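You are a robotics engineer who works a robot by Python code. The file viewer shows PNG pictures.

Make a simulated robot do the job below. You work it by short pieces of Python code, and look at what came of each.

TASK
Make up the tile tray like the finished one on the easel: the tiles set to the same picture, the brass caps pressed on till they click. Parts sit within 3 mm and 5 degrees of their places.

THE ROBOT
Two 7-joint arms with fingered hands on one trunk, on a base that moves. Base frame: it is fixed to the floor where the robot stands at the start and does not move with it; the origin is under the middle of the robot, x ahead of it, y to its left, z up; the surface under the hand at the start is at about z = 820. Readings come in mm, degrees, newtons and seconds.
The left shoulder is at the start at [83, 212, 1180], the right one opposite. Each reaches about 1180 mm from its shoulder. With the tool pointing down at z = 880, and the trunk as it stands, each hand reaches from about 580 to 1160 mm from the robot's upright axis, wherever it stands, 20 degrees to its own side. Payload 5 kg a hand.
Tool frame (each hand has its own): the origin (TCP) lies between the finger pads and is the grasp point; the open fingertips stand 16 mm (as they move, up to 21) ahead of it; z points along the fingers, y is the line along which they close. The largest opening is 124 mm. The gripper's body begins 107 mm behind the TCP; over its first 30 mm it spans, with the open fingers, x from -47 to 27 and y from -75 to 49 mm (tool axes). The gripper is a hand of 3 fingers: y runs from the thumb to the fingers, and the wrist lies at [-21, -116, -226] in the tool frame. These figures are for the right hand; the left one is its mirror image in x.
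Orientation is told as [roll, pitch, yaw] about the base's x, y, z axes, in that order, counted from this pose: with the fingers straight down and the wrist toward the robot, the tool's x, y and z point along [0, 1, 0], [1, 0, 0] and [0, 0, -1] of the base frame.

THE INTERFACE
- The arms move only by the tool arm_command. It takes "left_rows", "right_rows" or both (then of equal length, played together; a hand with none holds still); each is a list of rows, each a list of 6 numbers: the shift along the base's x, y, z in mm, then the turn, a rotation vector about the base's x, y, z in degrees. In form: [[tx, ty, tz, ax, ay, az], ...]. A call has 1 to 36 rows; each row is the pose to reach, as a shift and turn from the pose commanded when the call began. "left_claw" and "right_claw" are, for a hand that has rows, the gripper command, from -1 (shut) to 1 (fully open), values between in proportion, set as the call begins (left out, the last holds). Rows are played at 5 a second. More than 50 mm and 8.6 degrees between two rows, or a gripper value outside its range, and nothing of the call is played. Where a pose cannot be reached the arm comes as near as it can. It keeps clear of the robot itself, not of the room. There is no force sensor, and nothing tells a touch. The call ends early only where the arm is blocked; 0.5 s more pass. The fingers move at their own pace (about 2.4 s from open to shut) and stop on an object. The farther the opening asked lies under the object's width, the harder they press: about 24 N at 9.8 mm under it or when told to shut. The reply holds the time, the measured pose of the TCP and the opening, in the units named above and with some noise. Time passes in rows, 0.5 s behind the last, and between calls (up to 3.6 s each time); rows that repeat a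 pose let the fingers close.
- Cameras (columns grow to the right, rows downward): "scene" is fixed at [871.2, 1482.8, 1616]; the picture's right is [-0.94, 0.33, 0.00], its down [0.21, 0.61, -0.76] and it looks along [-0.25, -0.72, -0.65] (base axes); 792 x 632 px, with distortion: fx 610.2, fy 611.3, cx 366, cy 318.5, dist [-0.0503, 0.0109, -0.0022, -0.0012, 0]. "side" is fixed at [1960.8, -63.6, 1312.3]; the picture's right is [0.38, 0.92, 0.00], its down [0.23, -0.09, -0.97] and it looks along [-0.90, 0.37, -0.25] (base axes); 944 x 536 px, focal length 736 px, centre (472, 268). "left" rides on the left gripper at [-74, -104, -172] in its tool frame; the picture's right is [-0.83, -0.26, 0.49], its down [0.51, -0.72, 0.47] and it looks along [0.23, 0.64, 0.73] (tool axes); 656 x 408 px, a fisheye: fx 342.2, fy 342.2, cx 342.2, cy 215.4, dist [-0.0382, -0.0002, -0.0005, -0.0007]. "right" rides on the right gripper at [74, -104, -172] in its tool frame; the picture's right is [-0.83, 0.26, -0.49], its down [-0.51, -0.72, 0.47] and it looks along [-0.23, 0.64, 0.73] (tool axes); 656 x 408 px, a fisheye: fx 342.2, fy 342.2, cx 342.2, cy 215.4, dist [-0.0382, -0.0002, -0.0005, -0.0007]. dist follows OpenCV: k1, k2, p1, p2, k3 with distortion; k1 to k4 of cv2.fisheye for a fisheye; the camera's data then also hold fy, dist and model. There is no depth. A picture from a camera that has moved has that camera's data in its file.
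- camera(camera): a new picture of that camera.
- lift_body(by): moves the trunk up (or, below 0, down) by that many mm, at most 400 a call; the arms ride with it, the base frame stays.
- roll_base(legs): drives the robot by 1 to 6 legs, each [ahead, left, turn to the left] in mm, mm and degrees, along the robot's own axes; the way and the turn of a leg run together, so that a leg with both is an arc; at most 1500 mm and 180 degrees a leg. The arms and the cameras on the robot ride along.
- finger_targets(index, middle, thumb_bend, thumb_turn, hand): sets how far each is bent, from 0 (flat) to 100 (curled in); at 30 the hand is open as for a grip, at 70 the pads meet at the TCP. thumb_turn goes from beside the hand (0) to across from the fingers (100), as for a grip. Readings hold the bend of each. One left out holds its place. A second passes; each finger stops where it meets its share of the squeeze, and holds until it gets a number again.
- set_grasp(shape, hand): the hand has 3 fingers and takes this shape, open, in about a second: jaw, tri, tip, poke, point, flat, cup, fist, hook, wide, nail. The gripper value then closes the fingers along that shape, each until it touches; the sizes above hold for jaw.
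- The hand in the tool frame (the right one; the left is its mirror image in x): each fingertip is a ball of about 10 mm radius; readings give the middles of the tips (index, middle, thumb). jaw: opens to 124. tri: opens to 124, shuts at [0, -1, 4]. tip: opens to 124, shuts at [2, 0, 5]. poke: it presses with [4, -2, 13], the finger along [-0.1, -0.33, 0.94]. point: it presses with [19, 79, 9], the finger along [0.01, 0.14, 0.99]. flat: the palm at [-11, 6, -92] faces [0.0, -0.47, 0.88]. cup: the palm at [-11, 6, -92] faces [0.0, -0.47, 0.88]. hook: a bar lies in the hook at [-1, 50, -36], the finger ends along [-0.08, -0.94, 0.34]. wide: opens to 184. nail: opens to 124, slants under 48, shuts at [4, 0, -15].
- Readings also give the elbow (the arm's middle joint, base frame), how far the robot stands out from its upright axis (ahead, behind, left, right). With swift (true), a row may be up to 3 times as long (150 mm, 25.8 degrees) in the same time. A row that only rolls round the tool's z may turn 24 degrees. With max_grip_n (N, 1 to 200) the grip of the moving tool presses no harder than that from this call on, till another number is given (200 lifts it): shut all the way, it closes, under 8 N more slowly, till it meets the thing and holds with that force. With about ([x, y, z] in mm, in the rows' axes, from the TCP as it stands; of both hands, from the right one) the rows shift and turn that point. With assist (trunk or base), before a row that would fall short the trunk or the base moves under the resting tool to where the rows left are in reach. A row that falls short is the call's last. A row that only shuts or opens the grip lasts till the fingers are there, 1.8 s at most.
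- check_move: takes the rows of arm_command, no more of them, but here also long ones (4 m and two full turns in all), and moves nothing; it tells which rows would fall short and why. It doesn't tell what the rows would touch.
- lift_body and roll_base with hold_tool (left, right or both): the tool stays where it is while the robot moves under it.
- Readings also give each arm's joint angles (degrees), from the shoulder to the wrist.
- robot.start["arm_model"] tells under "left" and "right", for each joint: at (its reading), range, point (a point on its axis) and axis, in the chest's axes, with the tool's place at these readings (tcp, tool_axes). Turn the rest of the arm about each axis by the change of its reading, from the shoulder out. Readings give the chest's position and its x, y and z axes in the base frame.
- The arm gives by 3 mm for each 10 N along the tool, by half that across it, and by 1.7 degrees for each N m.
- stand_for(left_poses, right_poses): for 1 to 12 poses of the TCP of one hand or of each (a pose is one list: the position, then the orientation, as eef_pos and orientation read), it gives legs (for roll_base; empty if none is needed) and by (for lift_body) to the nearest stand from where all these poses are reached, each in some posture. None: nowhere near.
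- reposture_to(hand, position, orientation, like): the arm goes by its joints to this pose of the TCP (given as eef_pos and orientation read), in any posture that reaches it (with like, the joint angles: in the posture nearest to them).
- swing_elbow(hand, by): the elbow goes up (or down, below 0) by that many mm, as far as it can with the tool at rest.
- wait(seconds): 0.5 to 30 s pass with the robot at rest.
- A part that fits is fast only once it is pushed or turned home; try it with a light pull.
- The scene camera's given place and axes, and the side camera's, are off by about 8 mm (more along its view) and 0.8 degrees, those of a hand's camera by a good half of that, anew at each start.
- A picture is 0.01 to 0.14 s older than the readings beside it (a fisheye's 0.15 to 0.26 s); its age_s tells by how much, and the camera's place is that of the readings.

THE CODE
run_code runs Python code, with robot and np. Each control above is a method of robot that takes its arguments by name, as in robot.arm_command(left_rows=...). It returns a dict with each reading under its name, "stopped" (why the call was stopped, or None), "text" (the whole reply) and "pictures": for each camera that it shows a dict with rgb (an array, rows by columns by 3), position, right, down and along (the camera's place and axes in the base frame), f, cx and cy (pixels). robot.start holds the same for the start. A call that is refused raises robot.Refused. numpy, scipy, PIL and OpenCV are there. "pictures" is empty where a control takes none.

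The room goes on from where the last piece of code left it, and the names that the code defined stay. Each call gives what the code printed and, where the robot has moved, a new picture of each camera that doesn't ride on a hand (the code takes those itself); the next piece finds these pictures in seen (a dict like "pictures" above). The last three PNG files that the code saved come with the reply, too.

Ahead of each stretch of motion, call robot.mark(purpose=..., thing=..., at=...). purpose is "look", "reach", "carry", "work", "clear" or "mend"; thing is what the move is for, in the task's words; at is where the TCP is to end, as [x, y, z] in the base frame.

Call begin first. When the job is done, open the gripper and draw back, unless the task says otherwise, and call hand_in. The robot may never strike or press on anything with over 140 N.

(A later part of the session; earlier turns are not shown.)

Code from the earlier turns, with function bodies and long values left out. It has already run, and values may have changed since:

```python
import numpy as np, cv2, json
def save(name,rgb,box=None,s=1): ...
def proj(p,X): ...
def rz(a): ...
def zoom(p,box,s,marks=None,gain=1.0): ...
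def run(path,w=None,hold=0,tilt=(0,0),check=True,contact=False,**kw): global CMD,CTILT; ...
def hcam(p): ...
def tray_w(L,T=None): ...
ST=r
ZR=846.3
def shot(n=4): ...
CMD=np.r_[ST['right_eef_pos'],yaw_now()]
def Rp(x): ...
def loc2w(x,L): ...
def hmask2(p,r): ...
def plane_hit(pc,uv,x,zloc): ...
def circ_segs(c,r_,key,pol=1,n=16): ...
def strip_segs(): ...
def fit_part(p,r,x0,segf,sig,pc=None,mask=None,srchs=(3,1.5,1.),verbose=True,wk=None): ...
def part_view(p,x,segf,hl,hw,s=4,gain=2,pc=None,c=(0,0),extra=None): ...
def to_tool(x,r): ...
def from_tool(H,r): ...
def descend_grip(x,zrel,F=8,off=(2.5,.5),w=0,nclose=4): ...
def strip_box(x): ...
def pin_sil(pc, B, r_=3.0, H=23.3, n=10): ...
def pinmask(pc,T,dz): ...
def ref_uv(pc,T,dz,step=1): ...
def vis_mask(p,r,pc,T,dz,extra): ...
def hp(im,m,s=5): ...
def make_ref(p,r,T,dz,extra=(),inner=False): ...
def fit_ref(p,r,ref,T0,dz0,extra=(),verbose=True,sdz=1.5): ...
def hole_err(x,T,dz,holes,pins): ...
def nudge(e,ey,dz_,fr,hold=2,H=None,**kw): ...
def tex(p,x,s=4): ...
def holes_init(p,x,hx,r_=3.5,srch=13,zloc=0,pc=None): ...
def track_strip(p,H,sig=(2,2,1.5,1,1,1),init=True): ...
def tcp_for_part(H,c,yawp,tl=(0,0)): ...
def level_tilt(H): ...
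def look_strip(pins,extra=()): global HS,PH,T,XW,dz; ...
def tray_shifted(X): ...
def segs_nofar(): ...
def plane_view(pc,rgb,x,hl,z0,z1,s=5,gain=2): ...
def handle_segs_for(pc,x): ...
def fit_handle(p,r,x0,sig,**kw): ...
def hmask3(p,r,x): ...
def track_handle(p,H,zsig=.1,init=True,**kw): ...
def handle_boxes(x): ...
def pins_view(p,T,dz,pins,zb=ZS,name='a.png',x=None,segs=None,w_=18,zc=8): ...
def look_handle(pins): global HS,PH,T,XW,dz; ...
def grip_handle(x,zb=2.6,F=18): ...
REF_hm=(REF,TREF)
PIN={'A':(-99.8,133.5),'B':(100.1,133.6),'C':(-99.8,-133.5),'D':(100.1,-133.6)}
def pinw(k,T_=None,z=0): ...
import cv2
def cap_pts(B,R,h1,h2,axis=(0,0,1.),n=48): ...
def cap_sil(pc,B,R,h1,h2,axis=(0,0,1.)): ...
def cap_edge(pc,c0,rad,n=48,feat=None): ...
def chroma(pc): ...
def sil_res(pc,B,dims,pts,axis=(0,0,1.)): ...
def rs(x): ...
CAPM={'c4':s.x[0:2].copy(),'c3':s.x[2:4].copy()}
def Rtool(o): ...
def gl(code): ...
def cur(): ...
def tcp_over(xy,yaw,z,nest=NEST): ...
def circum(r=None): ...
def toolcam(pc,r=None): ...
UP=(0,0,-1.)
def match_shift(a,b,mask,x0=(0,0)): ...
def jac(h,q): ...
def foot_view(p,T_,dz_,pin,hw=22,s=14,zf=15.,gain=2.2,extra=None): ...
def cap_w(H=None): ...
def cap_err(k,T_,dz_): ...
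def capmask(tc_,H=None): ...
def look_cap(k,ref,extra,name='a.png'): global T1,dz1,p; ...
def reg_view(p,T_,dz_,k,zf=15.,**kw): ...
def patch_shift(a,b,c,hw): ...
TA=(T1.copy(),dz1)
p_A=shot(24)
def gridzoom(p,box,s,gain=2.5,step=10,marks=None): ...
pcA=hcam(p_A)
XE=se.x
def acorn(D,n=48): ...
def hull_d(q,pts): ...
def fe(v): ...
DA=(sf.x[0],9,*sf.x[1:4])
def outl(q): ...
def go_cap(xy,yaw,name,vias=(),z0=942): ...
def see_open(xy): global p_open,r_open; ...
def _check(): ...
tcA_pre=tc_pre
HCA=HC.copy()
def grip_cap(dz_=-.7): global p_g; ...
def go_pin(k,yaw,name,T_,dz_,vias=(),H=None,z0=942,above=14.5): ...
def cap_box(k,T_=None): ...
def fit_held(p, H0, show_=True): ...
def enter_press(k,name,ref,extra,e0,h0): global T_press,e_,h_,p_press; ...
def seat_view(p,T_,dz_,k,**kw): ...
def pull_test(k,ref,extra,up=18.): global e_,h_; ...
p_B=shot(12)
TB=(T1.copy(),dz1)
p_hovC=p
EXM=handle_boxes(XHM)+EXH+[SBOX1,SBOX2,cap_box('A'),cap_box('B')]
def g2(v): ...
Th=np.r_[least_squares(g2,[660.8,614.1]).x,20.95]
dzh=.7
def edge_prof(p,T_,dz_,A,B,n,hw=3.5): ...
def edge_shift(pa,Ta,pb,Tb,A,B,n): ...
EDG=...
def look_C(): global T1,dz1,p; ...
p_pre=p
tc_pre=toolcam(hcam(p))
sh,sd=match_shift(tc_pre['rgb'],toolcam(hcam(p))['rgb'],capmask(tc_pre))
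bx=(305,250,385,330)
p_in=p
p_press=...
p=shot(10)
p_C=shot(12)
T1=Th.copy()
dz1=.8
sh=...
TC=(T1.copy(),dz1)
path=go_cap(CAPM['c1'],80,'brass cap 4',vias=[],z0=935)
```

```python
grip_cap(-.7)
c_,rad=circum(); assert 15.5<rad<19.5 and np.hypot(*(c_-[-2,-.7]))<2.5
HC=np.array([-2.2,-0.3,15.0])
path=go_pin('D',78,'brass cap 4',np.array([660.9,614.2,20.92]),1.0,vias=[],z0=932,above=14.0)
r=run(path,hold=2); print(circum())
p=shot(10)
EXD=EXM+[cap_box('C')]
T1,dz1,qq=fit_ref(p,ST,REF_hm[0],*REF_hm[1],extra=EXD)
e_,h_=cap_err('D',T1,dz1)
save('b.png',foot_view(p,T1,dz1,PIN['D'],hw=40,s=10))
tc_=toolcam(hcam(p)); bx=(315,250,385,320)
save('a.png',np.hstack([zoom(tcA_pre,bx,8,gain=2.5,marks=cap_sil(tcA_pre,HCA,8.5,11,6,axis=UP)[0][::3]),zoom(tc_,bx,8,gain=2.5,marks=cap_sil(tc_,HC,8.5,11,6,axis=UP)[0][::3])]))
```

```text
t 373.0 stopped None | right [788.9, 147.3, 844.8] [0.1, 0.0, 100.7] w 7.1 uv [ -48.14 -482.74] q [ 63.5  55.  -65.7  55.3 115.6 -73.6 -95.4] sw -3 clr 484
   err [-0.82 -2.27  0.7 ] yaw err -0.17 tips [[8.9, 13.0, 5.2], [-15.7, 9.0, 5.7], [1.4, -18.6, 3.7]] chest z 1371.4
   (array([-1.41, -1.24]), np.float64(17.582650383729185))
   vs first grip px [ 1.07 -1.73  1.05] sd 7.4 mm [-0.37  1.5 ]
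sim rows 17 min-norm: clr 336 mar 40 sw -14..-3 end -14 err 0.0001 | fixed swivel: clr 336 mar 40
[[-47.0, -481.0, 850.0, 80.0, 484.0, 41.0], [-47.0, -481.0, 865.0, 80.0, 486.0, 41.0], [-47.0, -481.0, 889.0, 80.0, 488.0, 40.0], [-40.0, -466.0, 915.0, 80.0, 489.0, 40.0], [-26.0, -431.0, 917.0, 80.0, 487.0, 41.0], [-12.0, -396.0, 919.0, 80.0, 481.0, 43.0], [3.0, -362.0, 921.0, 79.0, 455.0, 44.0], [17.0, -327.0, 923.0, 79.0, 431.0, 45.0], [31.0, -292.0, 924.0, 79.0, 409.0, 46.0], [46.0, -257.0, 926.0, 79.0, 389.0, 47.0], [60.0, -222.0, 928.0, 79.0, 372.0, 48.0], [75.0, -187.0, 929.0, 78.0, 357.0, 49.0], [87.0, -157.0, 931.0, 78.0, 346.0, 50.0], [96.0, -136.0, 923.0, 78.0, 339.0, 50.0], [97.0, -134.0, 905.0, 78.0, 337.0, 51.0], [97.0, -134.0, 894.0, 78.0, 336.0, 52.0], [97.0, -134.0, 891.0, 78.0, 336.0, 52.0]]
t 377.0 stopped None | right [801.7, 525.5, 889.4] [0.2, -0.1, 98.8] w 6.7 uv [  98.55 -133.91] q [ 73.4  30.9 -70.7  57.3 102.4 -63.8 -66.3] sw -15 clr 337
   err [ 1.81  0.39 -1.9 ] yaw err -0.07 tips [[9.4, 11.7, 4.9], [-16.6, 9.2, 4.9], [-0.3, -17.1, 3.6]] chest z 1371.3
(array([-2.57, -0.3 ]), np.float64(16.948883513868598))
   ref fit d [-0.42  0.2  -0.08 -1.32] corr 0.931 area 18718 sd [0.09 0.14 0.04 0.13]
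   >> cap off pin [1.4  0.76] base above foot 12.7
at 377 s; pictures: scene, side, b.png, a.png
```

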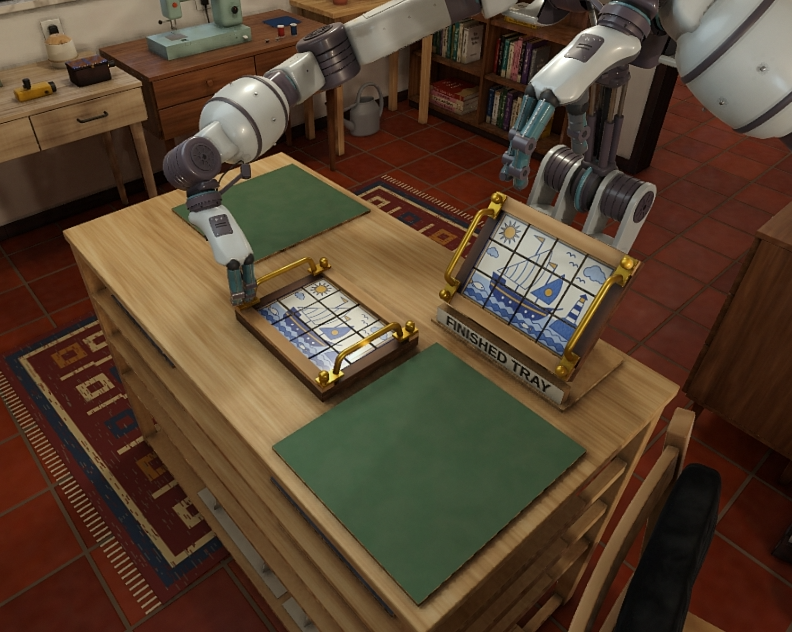

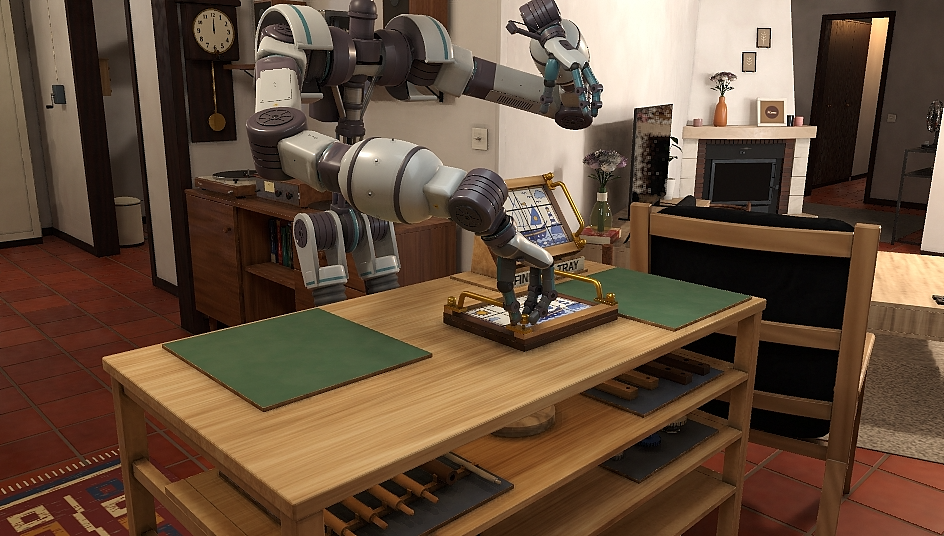

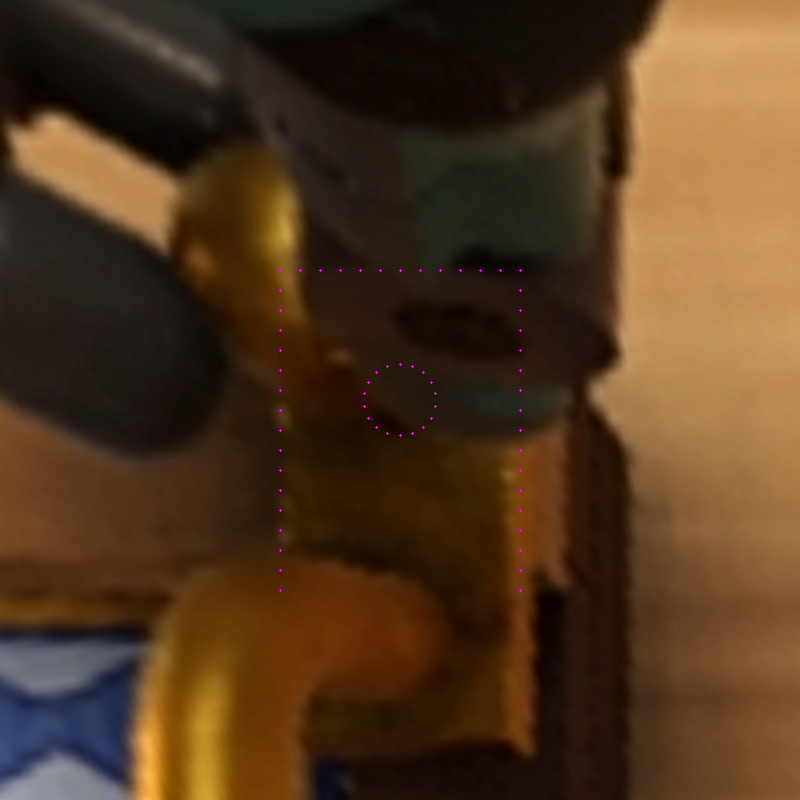

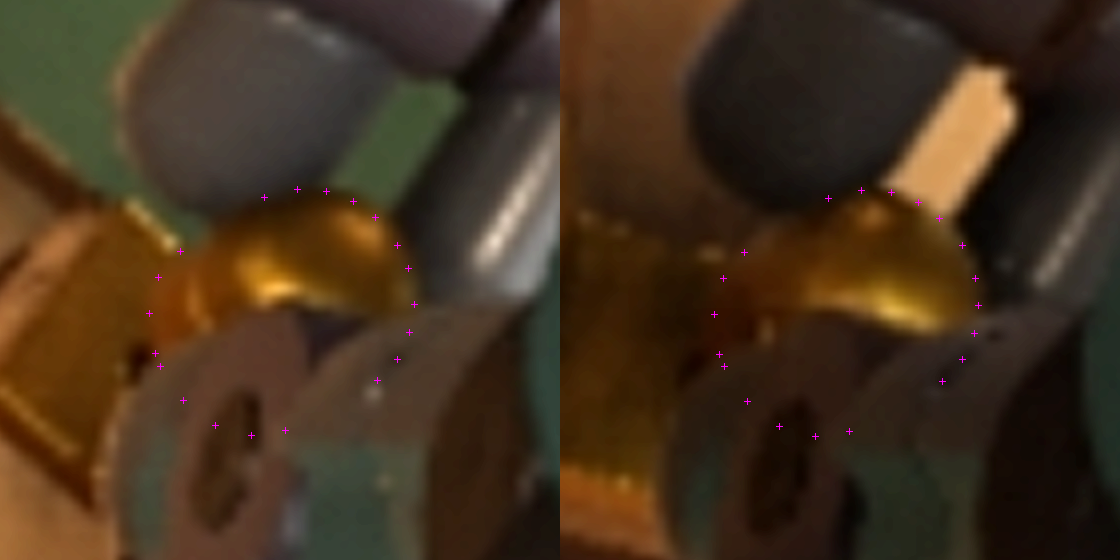

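```python
p_pre=p; tc_pre=toolcam(hcam(p))
REFL=(make_ref(p,ST,T1,dz1,EXD),(T1.copy(),dz1))
r=nudge(e_*.55,0,-.8,((.6,.5),(1,1)))
e_,h_=look_cap('D',REFL,EXD)
```

```text
t 377.9 stopped None | right [800.1, 525.4, 889.9] [0.1, -0.1, 98.8] w 6.7 uv [  97.02 -133.43] q [ 73.3  31.1 -70.7  57.8 102.3 -63.7 -66.1] sw -15 clr 335
   err [ 0.79  0.96 -0.6 ] yaw err -0.07 tips [[9.4, 11.7, 4.9], [-16.6, 9.2, 4.9], [-0.3, -17.1, 3.6]] chest z 1371.3
   ref fit d [-0.11  1.12  0.04  0.49] corr 0.960 area 35244 sd [0.03 0.08 0.02 0.07]
   cap shift in hand px [0.04 0.03 1.01] sd 1.2 (1 mm up in the hand = [ 0.82 -0.48] ) (array([-2.57, -0.3 ]), np.float64(16.948883513868598))
   >> cap off pin [-0.49  0.08] base above foot 12.7
at 378 s; pictures: scene, side, a.png
```

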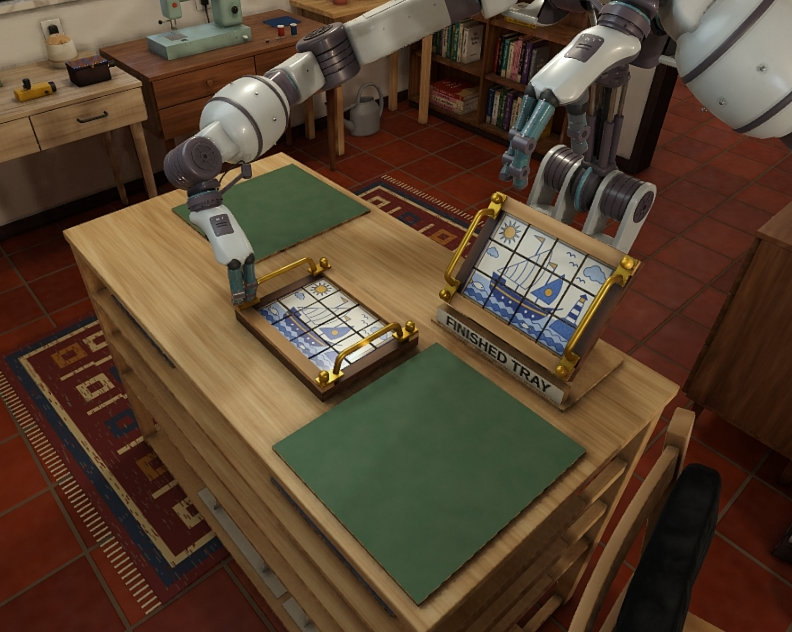

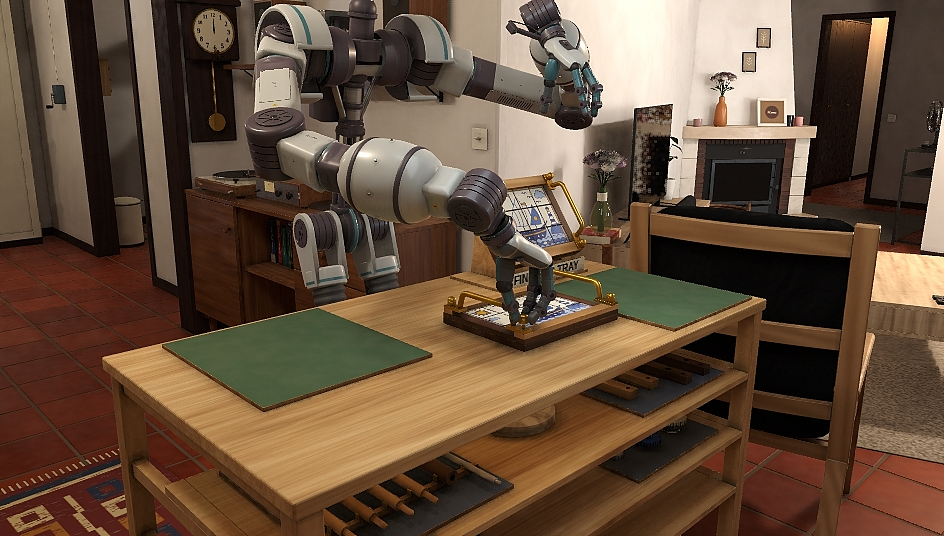

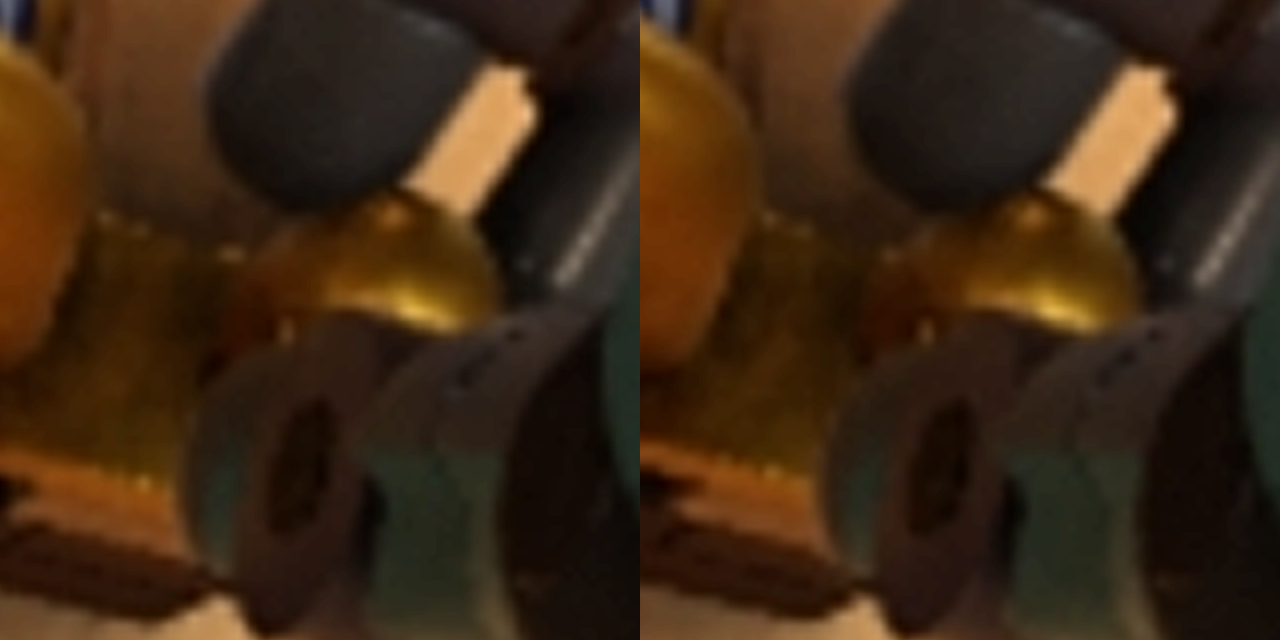

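```python
r=nudge(np.array([-.1,0]),0,-9.6,((1,.15),(1,.42),(1,.7),(1,.9),(1,1)),hold=1)
e_,h_=look_cap('D',REFL,EXD)
p_in=p; T_in=(T1.copy(),dz1)
save('b.png',np.hstack([seat_view(p_in,*T_in,'D',hw=26,s=11,gain=3),seat_view(p_B,*TB,'B',hw=26,s=11,gain=3)]))
```

```text
t 379.5 stopped None | right [799.0, 524.8, 879.9] [0.2, -0.1, 98.8] w 5.7 uv [  95.78 -133.6 ] q [ 73.5  30.9 -71.9  57.  103.4 -62.8 -67.1] sw -14 clr 335
   err [-0.41  0.32 -1.  ] yaw err -0.07 tips [[9.4, 11.7, 4.9], [-15.7, 8.8, 5.4], [1.0, -17.4, 4.3]] chest z 1371.0
   ref fit d [-1.18  0.42 -0.04  0.15] corr 0.962 area 35124 sd [0.03 0.08 0.02 0.07]
   cap shift in hand px [ 0.18 -0.47  1.07] sd 4.8 (1 mm up in the hand = [ 0.82 -0.48] ) (array([-1.87, -0.81]), np.float64(16.83828892819374))
   >> cap off pin [-0.32  0.33] base above foot 3.1
at 380 s; pictures: scene, side, a.png, b.png
```

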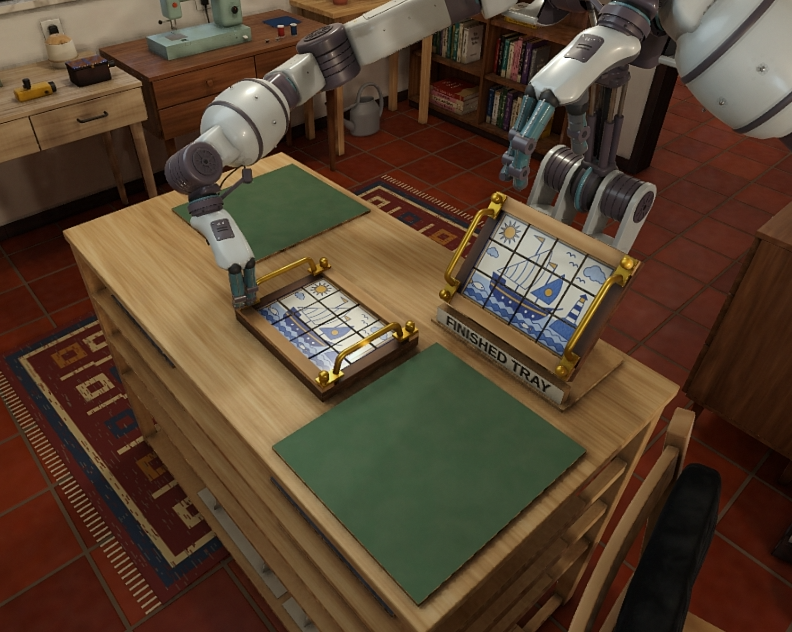

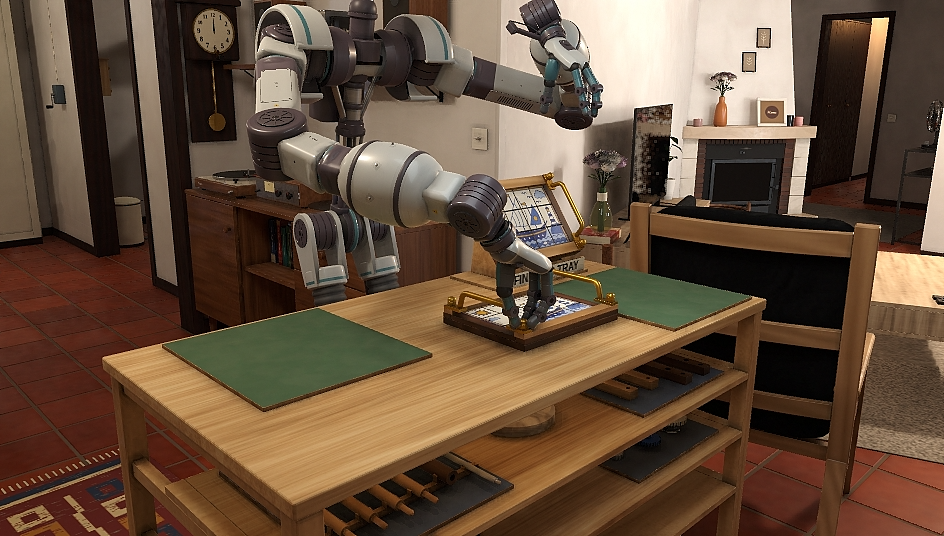

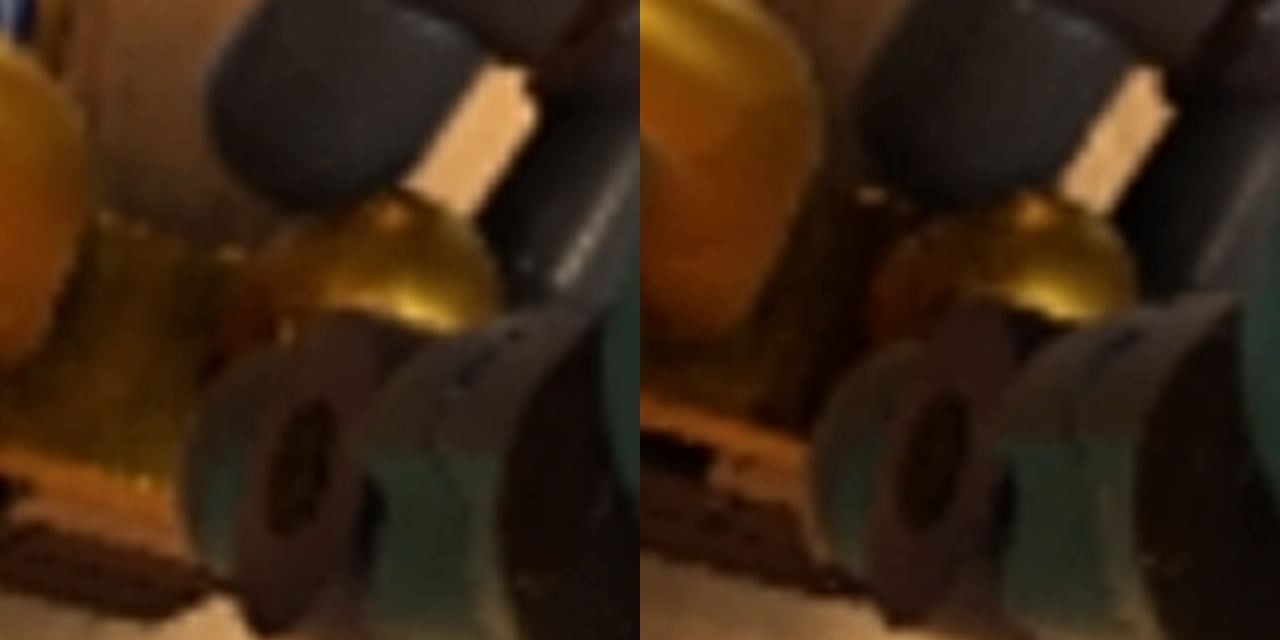

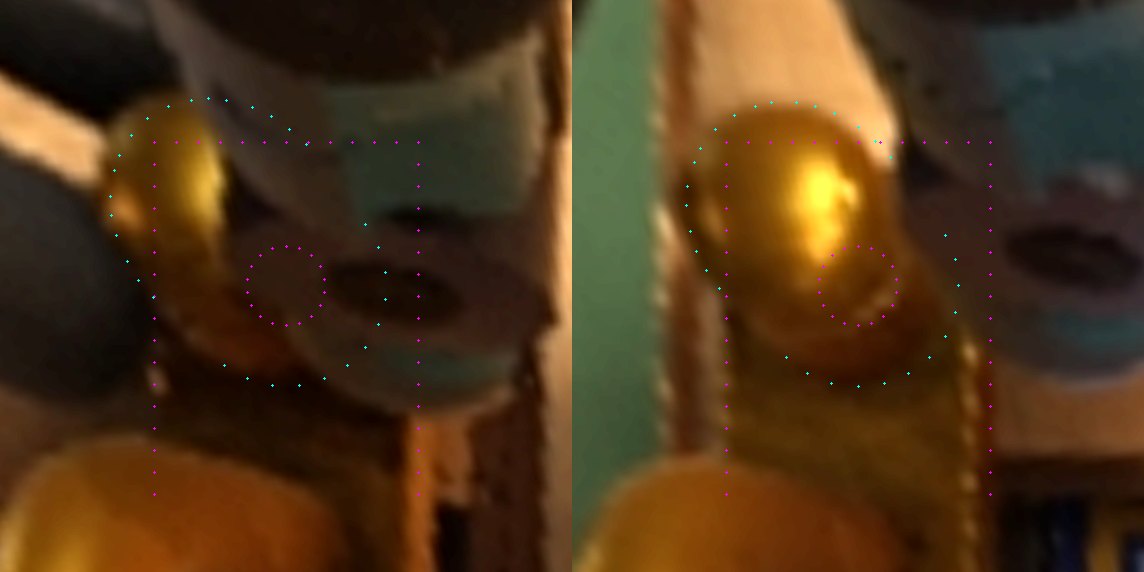

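```python
robot.mark(purpose='work',thing='brass cap 4',at=[float(CMD[0]),float(CMD[1]),float(CMD[2]-2.5)])
r=nudge(np.zeros(2),0,-12.0,((0,.12),(0,.32),(0,.55),(0,.75),(0,.9),(0,1)),hold=1,max_grip_n=20)
e_,h_=look_cap('D',REFL,EXD); p_press=p; T_press=(T1.copy(),dz1)
save('b.png',np.hstack([seat_view(p_in,*T_in,'D',hw=26,s=11,gain=3.5),seat_view(p_press,*T_press,'D',hw=26,s=11,gain=3.5)]))
```

```text
t 381.1 stopped None | right [800.0, 526.1, 876.8] [-0.1, -0.2, 98.7] w 6.9 uv [  97.17 -132.74] q [ 73.   30.5 -71.6  56.2 103.4 -62.7 -67.8] sw -14 clr 333
   err [0.59 1.62 7.9 ] yaw err -0.17 tips [[8.6, 10.3, 4.0], [-16.5, 6.8, 3.7], [0.7, -16.0, 2.4]] chest z 1371.8
   ref fit d [-0.02  2.02 -0.05 -0.22] corr 0.953 area 35316 sd [0.04 0.08 0.02 0.07]
   cap shift in hand px [ 2.62 -1.53  1.01] sd 6.8 (1 mm up in the hand = [ 0.82 -0.48] ) (array([-2.67, -0.65]), np.float64(15.712779720158778))
   >> cap off pin [-0.49  0.12] base above foot 0.3
at 381 s; pictures: scene, side, a.png, b.png
```

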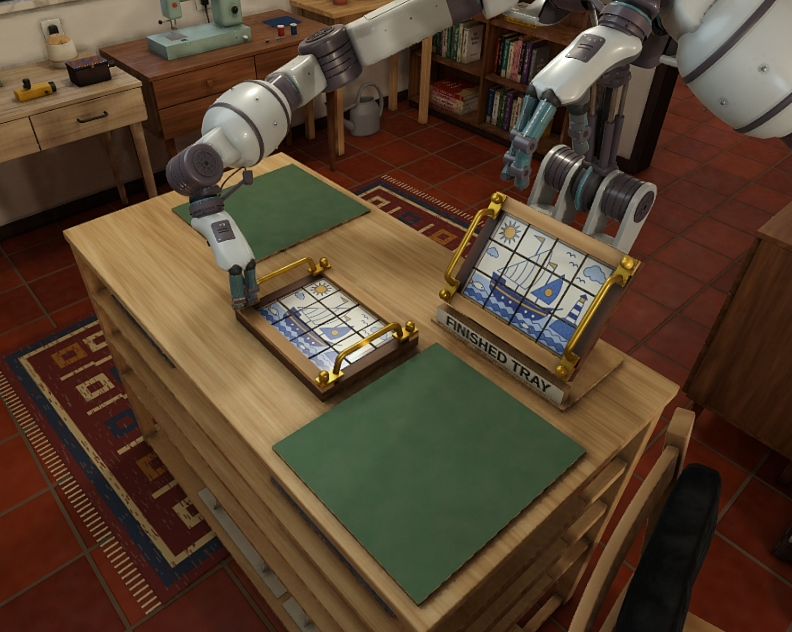

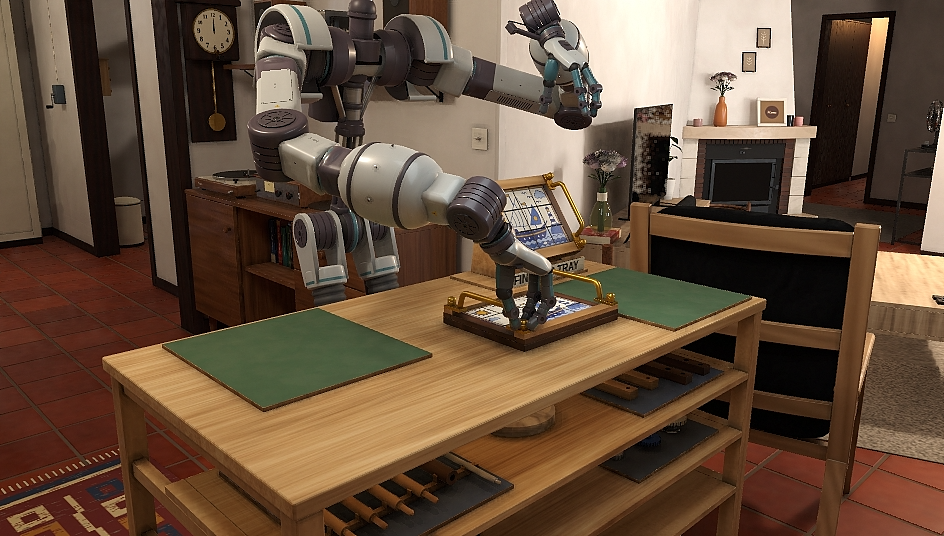

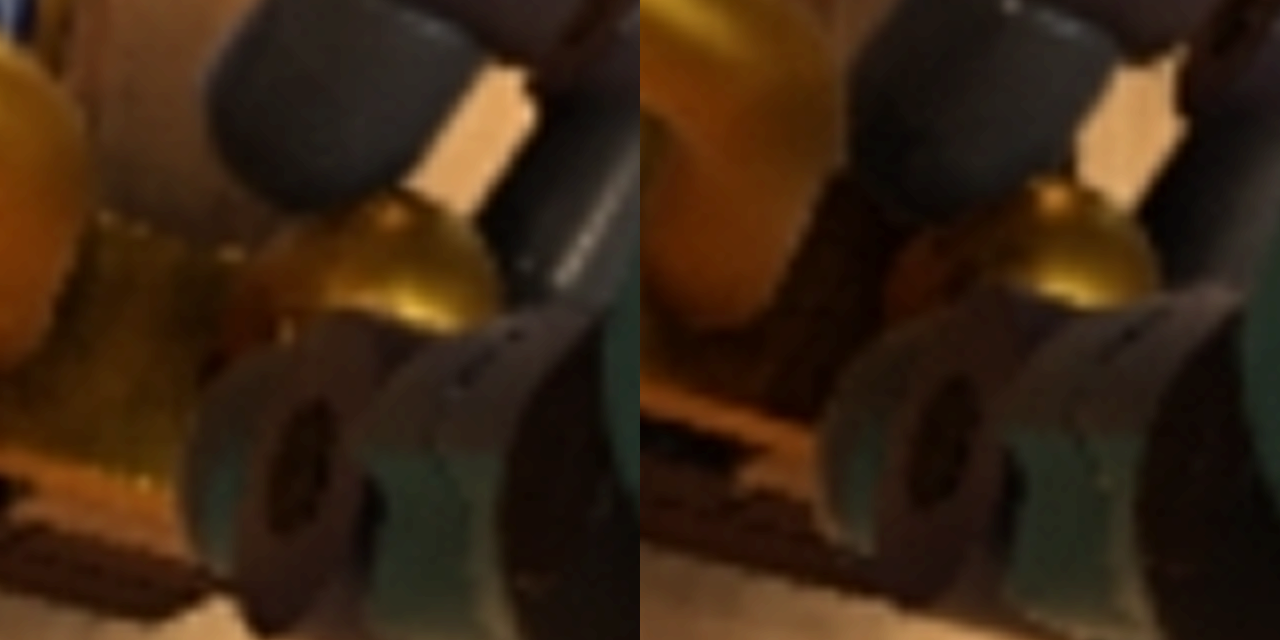

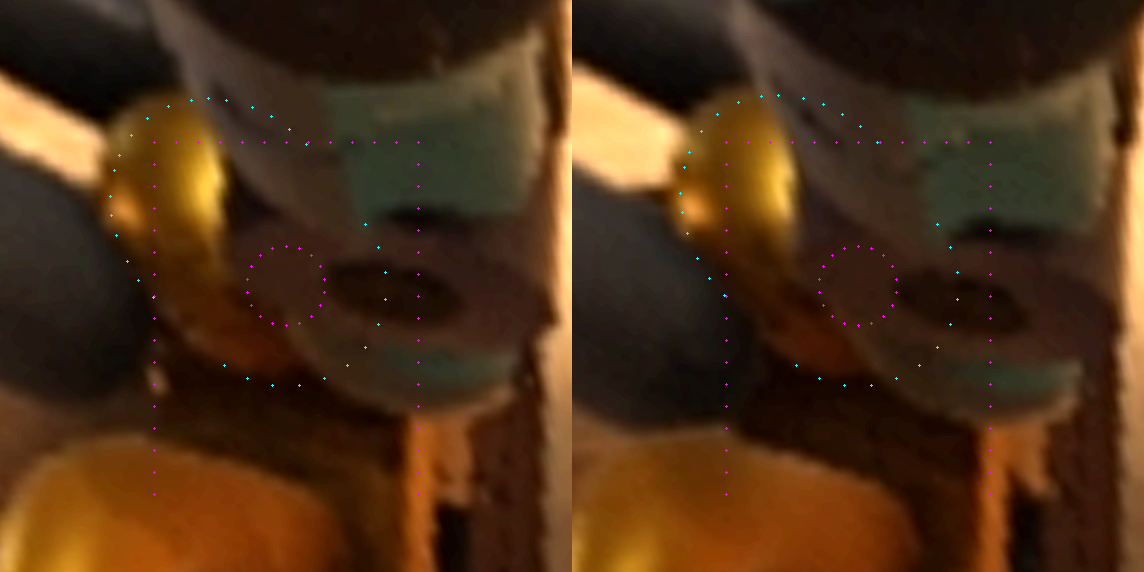

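```python
pD=shot(40); pcD=hcam(pD); TD=(T1.copy(),dz1)
save('h.png',zoom(pD,(0,0,656,408),2,gain=1.6))
ims=[]
for k_,hw,s_ in (('A',16,19),('C',30.4,10)):
    B=tray_w([*PIN[k_],ZR+dz1+15],T1); q=np.ravel(proj(pcD,B+[0,0,8])); print(k_,q,np.degrees(np.arccos((pcD['position']-B)[2]/np.linalg.norm(pcD['position']-B))))
    cy,do=acorn(DA); Bl=np.array([*PIN[k_],ZR+dz1+15])
    sg=np.sign(PIN[k_][0]); F_=np.array([(sg*a_,PIN[k_][1]+b_,ZR+dz1+15) for a_ in np.linspace(66.4,112.3,12) for b_ in (-11.7,11.7)])
    M=np.vstack([outl(proj(pcD,tray_w(np.vstack([cy,do])+Bl,T1)))[::2],proj(pcD,tray_w(F_,T1))])
    bx=(q[0]-hw,q[1]-hw*.8,q[0]+hw,q[1]+hw*.8)
    ims.append(np.vstack([zoom(pD,bx,s_,gain=2.2)[:480,:600],zoom(pD,bx,s_,gain=2.2,marks=M)[:480,:600]]))
save('a.png',np.hstack(ims))
```

```text
A [209.31  -3.4 ] 63.682541775756654
C [ 52.09 176.47] 36.071248986205845
at 381 s; pictures: h.png, a.png
```

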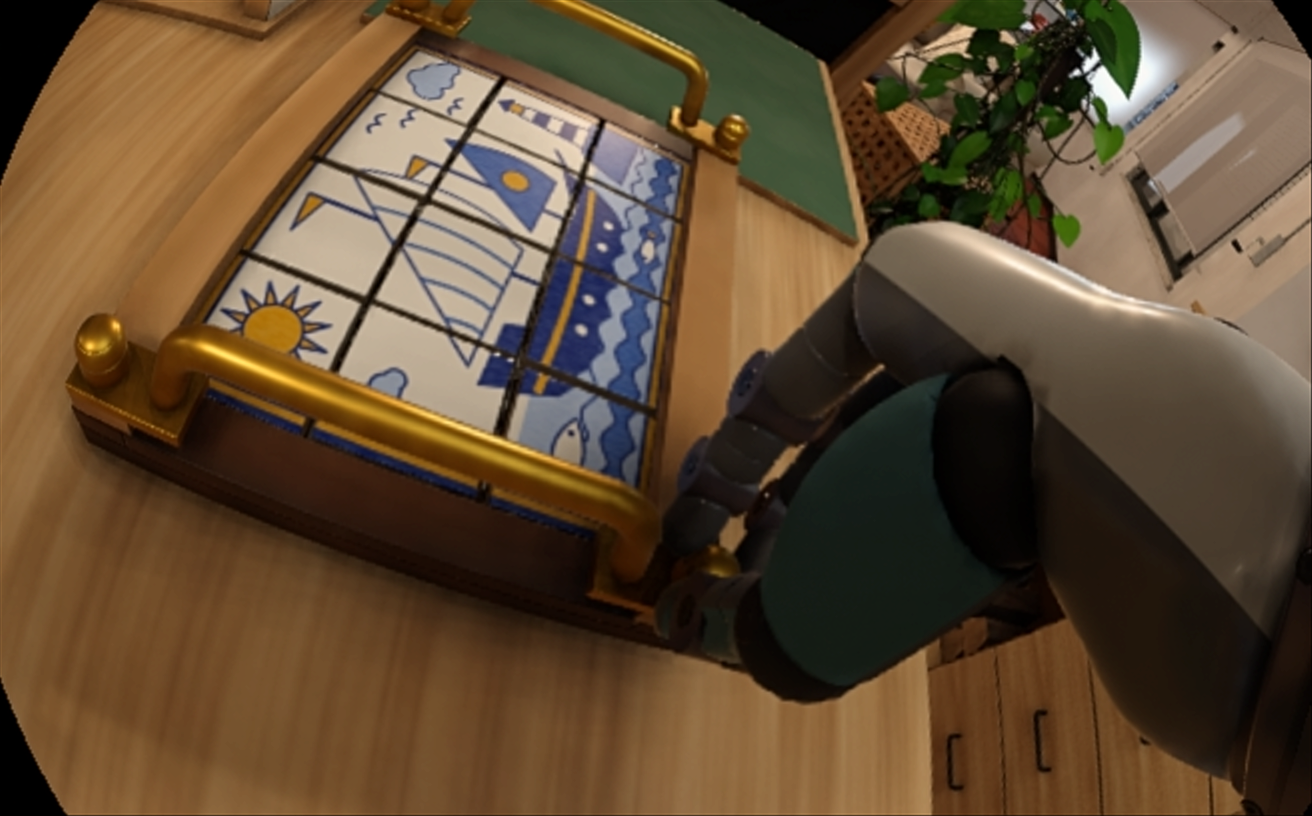

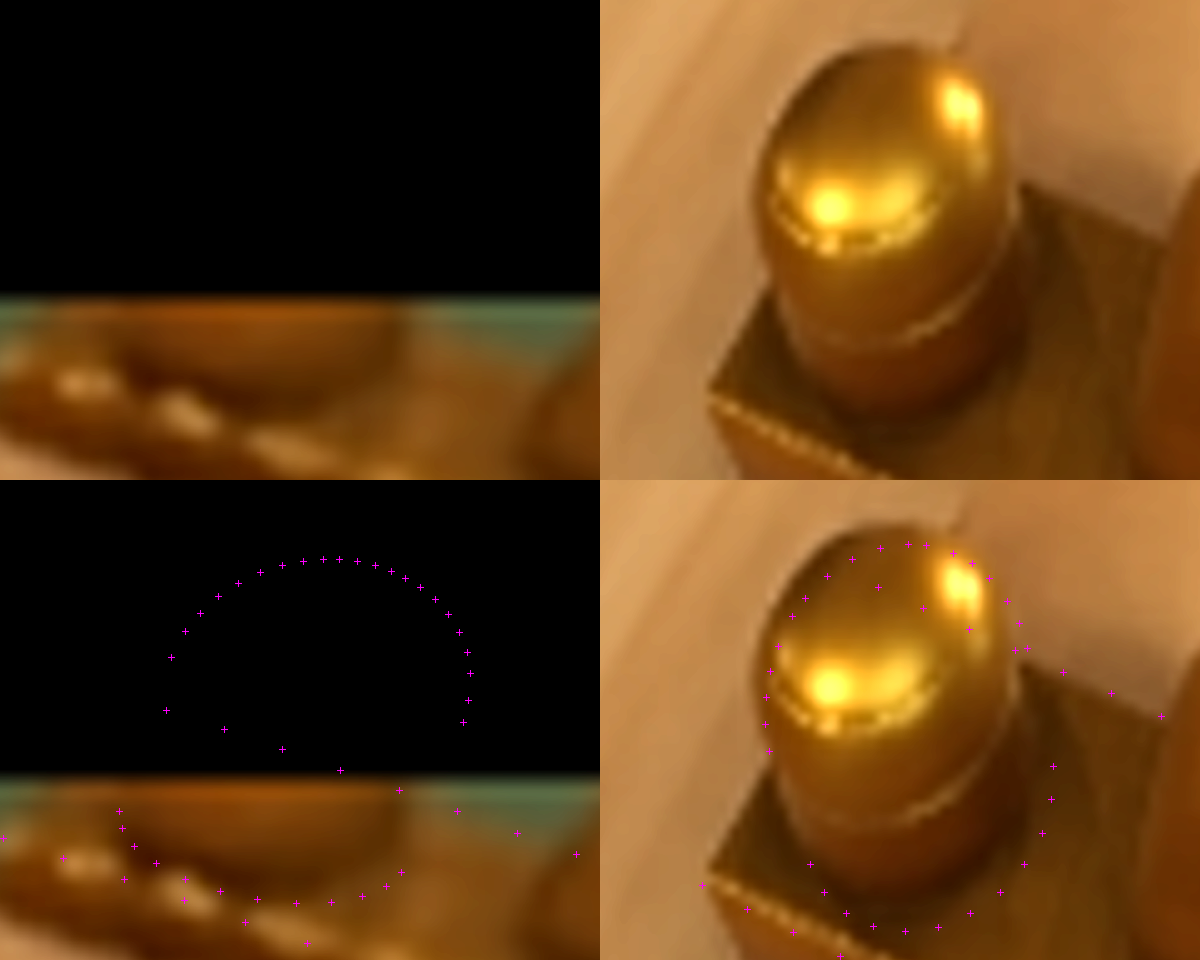

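```python
def side_rect(pc,L2W,pin,s=14,hw=22,z0=-14,z1=30,gain=2.2):
    # picture on the upright plane through the pin's axis that faces the camera; z from the foot's top
    O=L2W(np.array([*pin,15.])); ax=np.array([L2W(np.array([*pin,15.])+e) for e in np.eye(3)])-O
    c=ax@(pc['position']-O); f=np.r_[c[:2]/np.hypot(*c[:2]),0]; rgt=np.cross([0,0,1.],f)
    print('   view: azimuth %.0f, from upright %.0f, dist %.0f'%(np.degrees(np.arctan2(c[1],c[0])),np.degrees(np.arccos(c[2]/np.linalg.norm(c))),np.linalg.norm(c)))
    a_=(np.arange(2*hw*s)+.5)/s-hw; z_=z1-(np.arange((z1-z0)*s)+.5)/s; A_,Z_=np.meshgrid(a_,z_)
    X=O+(A_[...,None]*rgt+Z_[...,None]*np.array([0,0,1.]))@ax; uv=proj(pc,X).astype(np.float32)
    im=np.clip(cv2.remap(pc['rgb'].astype(np.float32),uv[...,0],uv[...,1],cv2.INTER_CUBIC)*gain,0,255).astype(np.uint8).copy(); raw=im.copy()
    def mk(Lp,col):
        for l in np.reshape(Lp,(-1,3)):
            t=-(c@f)/((l-c)@f); w=c+t*(l-c); cv2.circle(im,(int(round((w@rgt+hw)*s-.5)),int(round((z1-w[2])*s-.5))),1,col,-1)
    sg=np.sign(pin[0])
    mk([(sg*a,b,0) for a in np.arange(-33,12.1,3) for b in (-11.7,11.7)]+[(sg*12,b,0) for b in np.arange(-12,12,3)]+[(sg*a,-11.7,-5.5) for a in np.arange(-33,12.1,3)],(255,0,255))
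    for z in range(0,26,5): cv2.line(im,(0,int((z1-z)*s)),(10,int((z1-z)*s)),(255,255,255),1); cv2.putText(im,str(z),(12,int((z1-z)*s)+4),0,.4,(255,255,255),1)
    return raw,im
e1=side_rect(pcA,lambda L:loc2w(XE,L),(100.1,-133.6),s=11)
b1=side_rect(pcD,lambda L:np.ravel(tray_w(L+[0,0,ZR+dz1],T1)),PIN['B'],s=11)
save('a.png',np.vstack([np.hstack([e1[0],b1[0]]),np.hstack([e1[1],b1[1]])]))
```

```text
view: azimuth -130, from upright 51, dist 208
   view: azimuth -106, from upright 64, dist 408
at 381 s; pictures: a.png
```

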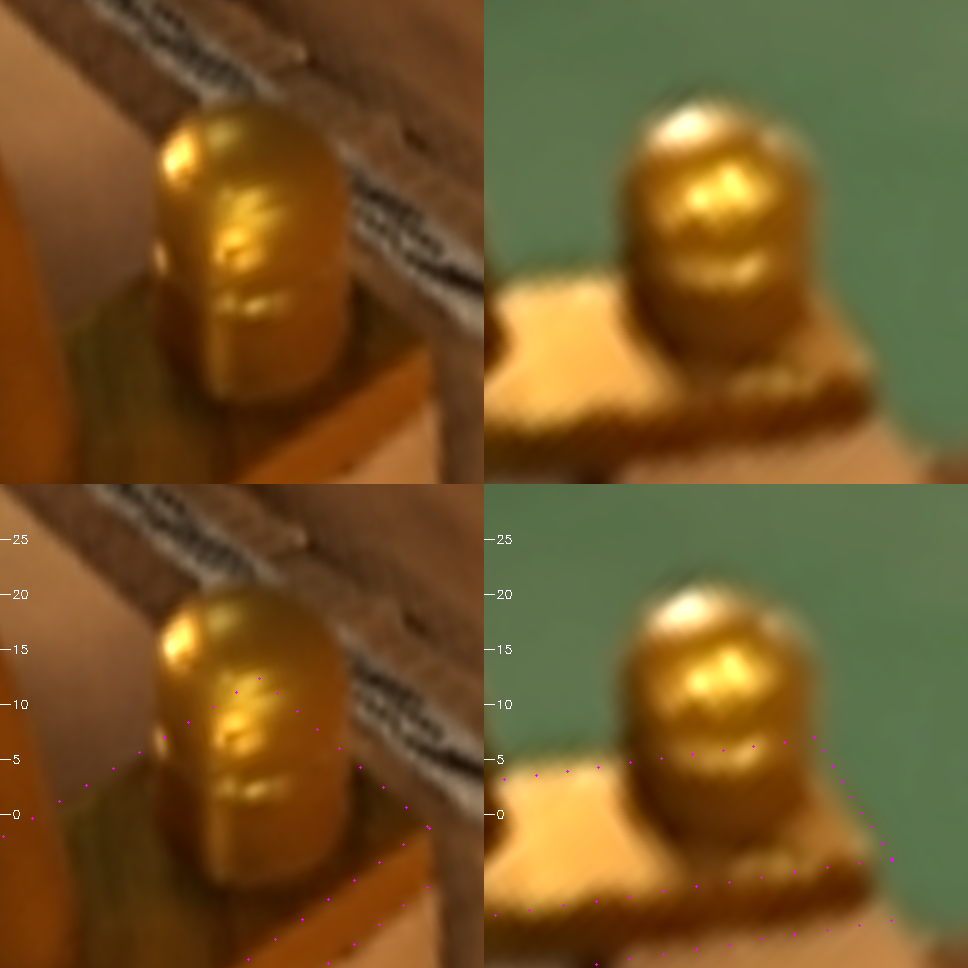

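```python
z_in=CMD[2]+12.0   # commanded height at which the free hand stood at h=3.1
r=nudge(np.zeros(2),0,14.5,((1,.22),(1,.5),(1,.7),(1,.86),(1,1)),hold=1,max_grip_n=2)
e_,h_=look_cap('D',REFL,EXD); print('free hand would be at %.1f'%(3.1+CMD[2]-z_in)); p1=p; T_1=(T1.copy(),dz1)
r=nudge(np.zeros(2),0,4.5,((1,.35),(1,.7),(1,1)),hold=1)
e_,h_=look_cap('D',REFL,EXD); print('free hand would be at %.1f'%(3.1+CMD[2]-z_in))
save('b.png',np.hstack([seat_view(a_,*b_,'D',hw=24,s=9,gain=3.2) for a_,b_ in ((p_press,T_press),(p1,T_1),(p,(T1,dz1)))]))
```

```text
t 382.7 stopped None | right [801.6, 525.3, 883.9] [0.0, 0.0, 98.9] w 7.0 uv [  98.38 -134.06] q [ 73.4  31.  -71.4  57.2 102.9 -63.2 -66.8] sw -14 clr 335
   err [2.19 0.82 0.5 ] yaw err 0.03 tips [[7.8, 13.3, 4.7], [-15.5, 6.1, 5.2], [0.7, -16.0, 2.4]] chest z 1372.0
   ref fit d [ 0.1   1.02  0.11 -1.24] corr 0.953 area 35479 sd [0.03 0.08 0.02 0.07]
   cap shift in hand px [-5.55  2.02  1.22] sd 7.4 (1 mm up in the hand = [ 0.82 -0.48] ) (array([-0.81, -0.12]), np.float64(15.9493533286463))
   >> cap off pin [ 0.58 -0.54] base above foot 8.5
free hand would be at 5.6
t 384.0 stopped None | right [801.1, 524.3, 888.0] [0.1, 0.0, 98.9] w 4.0 uv [  97.56 -134.81] q [ 73.6  31.1 -71.3  57.6 102.9 -63.4 -66.4] sw -14 clr 335
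   err [ 1.69 -0.18  0.1 ] yaw err 0.03 tips [[8.2, 11.4, 5.8], [-15.4, 6.3, 3.9], [-0.3, -15.4, 3.4]] chest z 1371.9
   ref fit d [-0.09  0.26  0.12  0.07] corr 0.944 area 35536 sd [0.04 0.08 0.02 0.07]
   cap shift in hand px [0.44 0.41 0.56] sd 13.9 (1 mm up in the hand = [ 0.82 -0.48] ) (array([-1.64, -0.23]), np.float64(15.231324795041495))
   >> cap off pin [ 0.14 -0.66] base above foot 11.2
free hand would be at 10.1
at 384 s; pictures: scene, side, a.png, b.png
```

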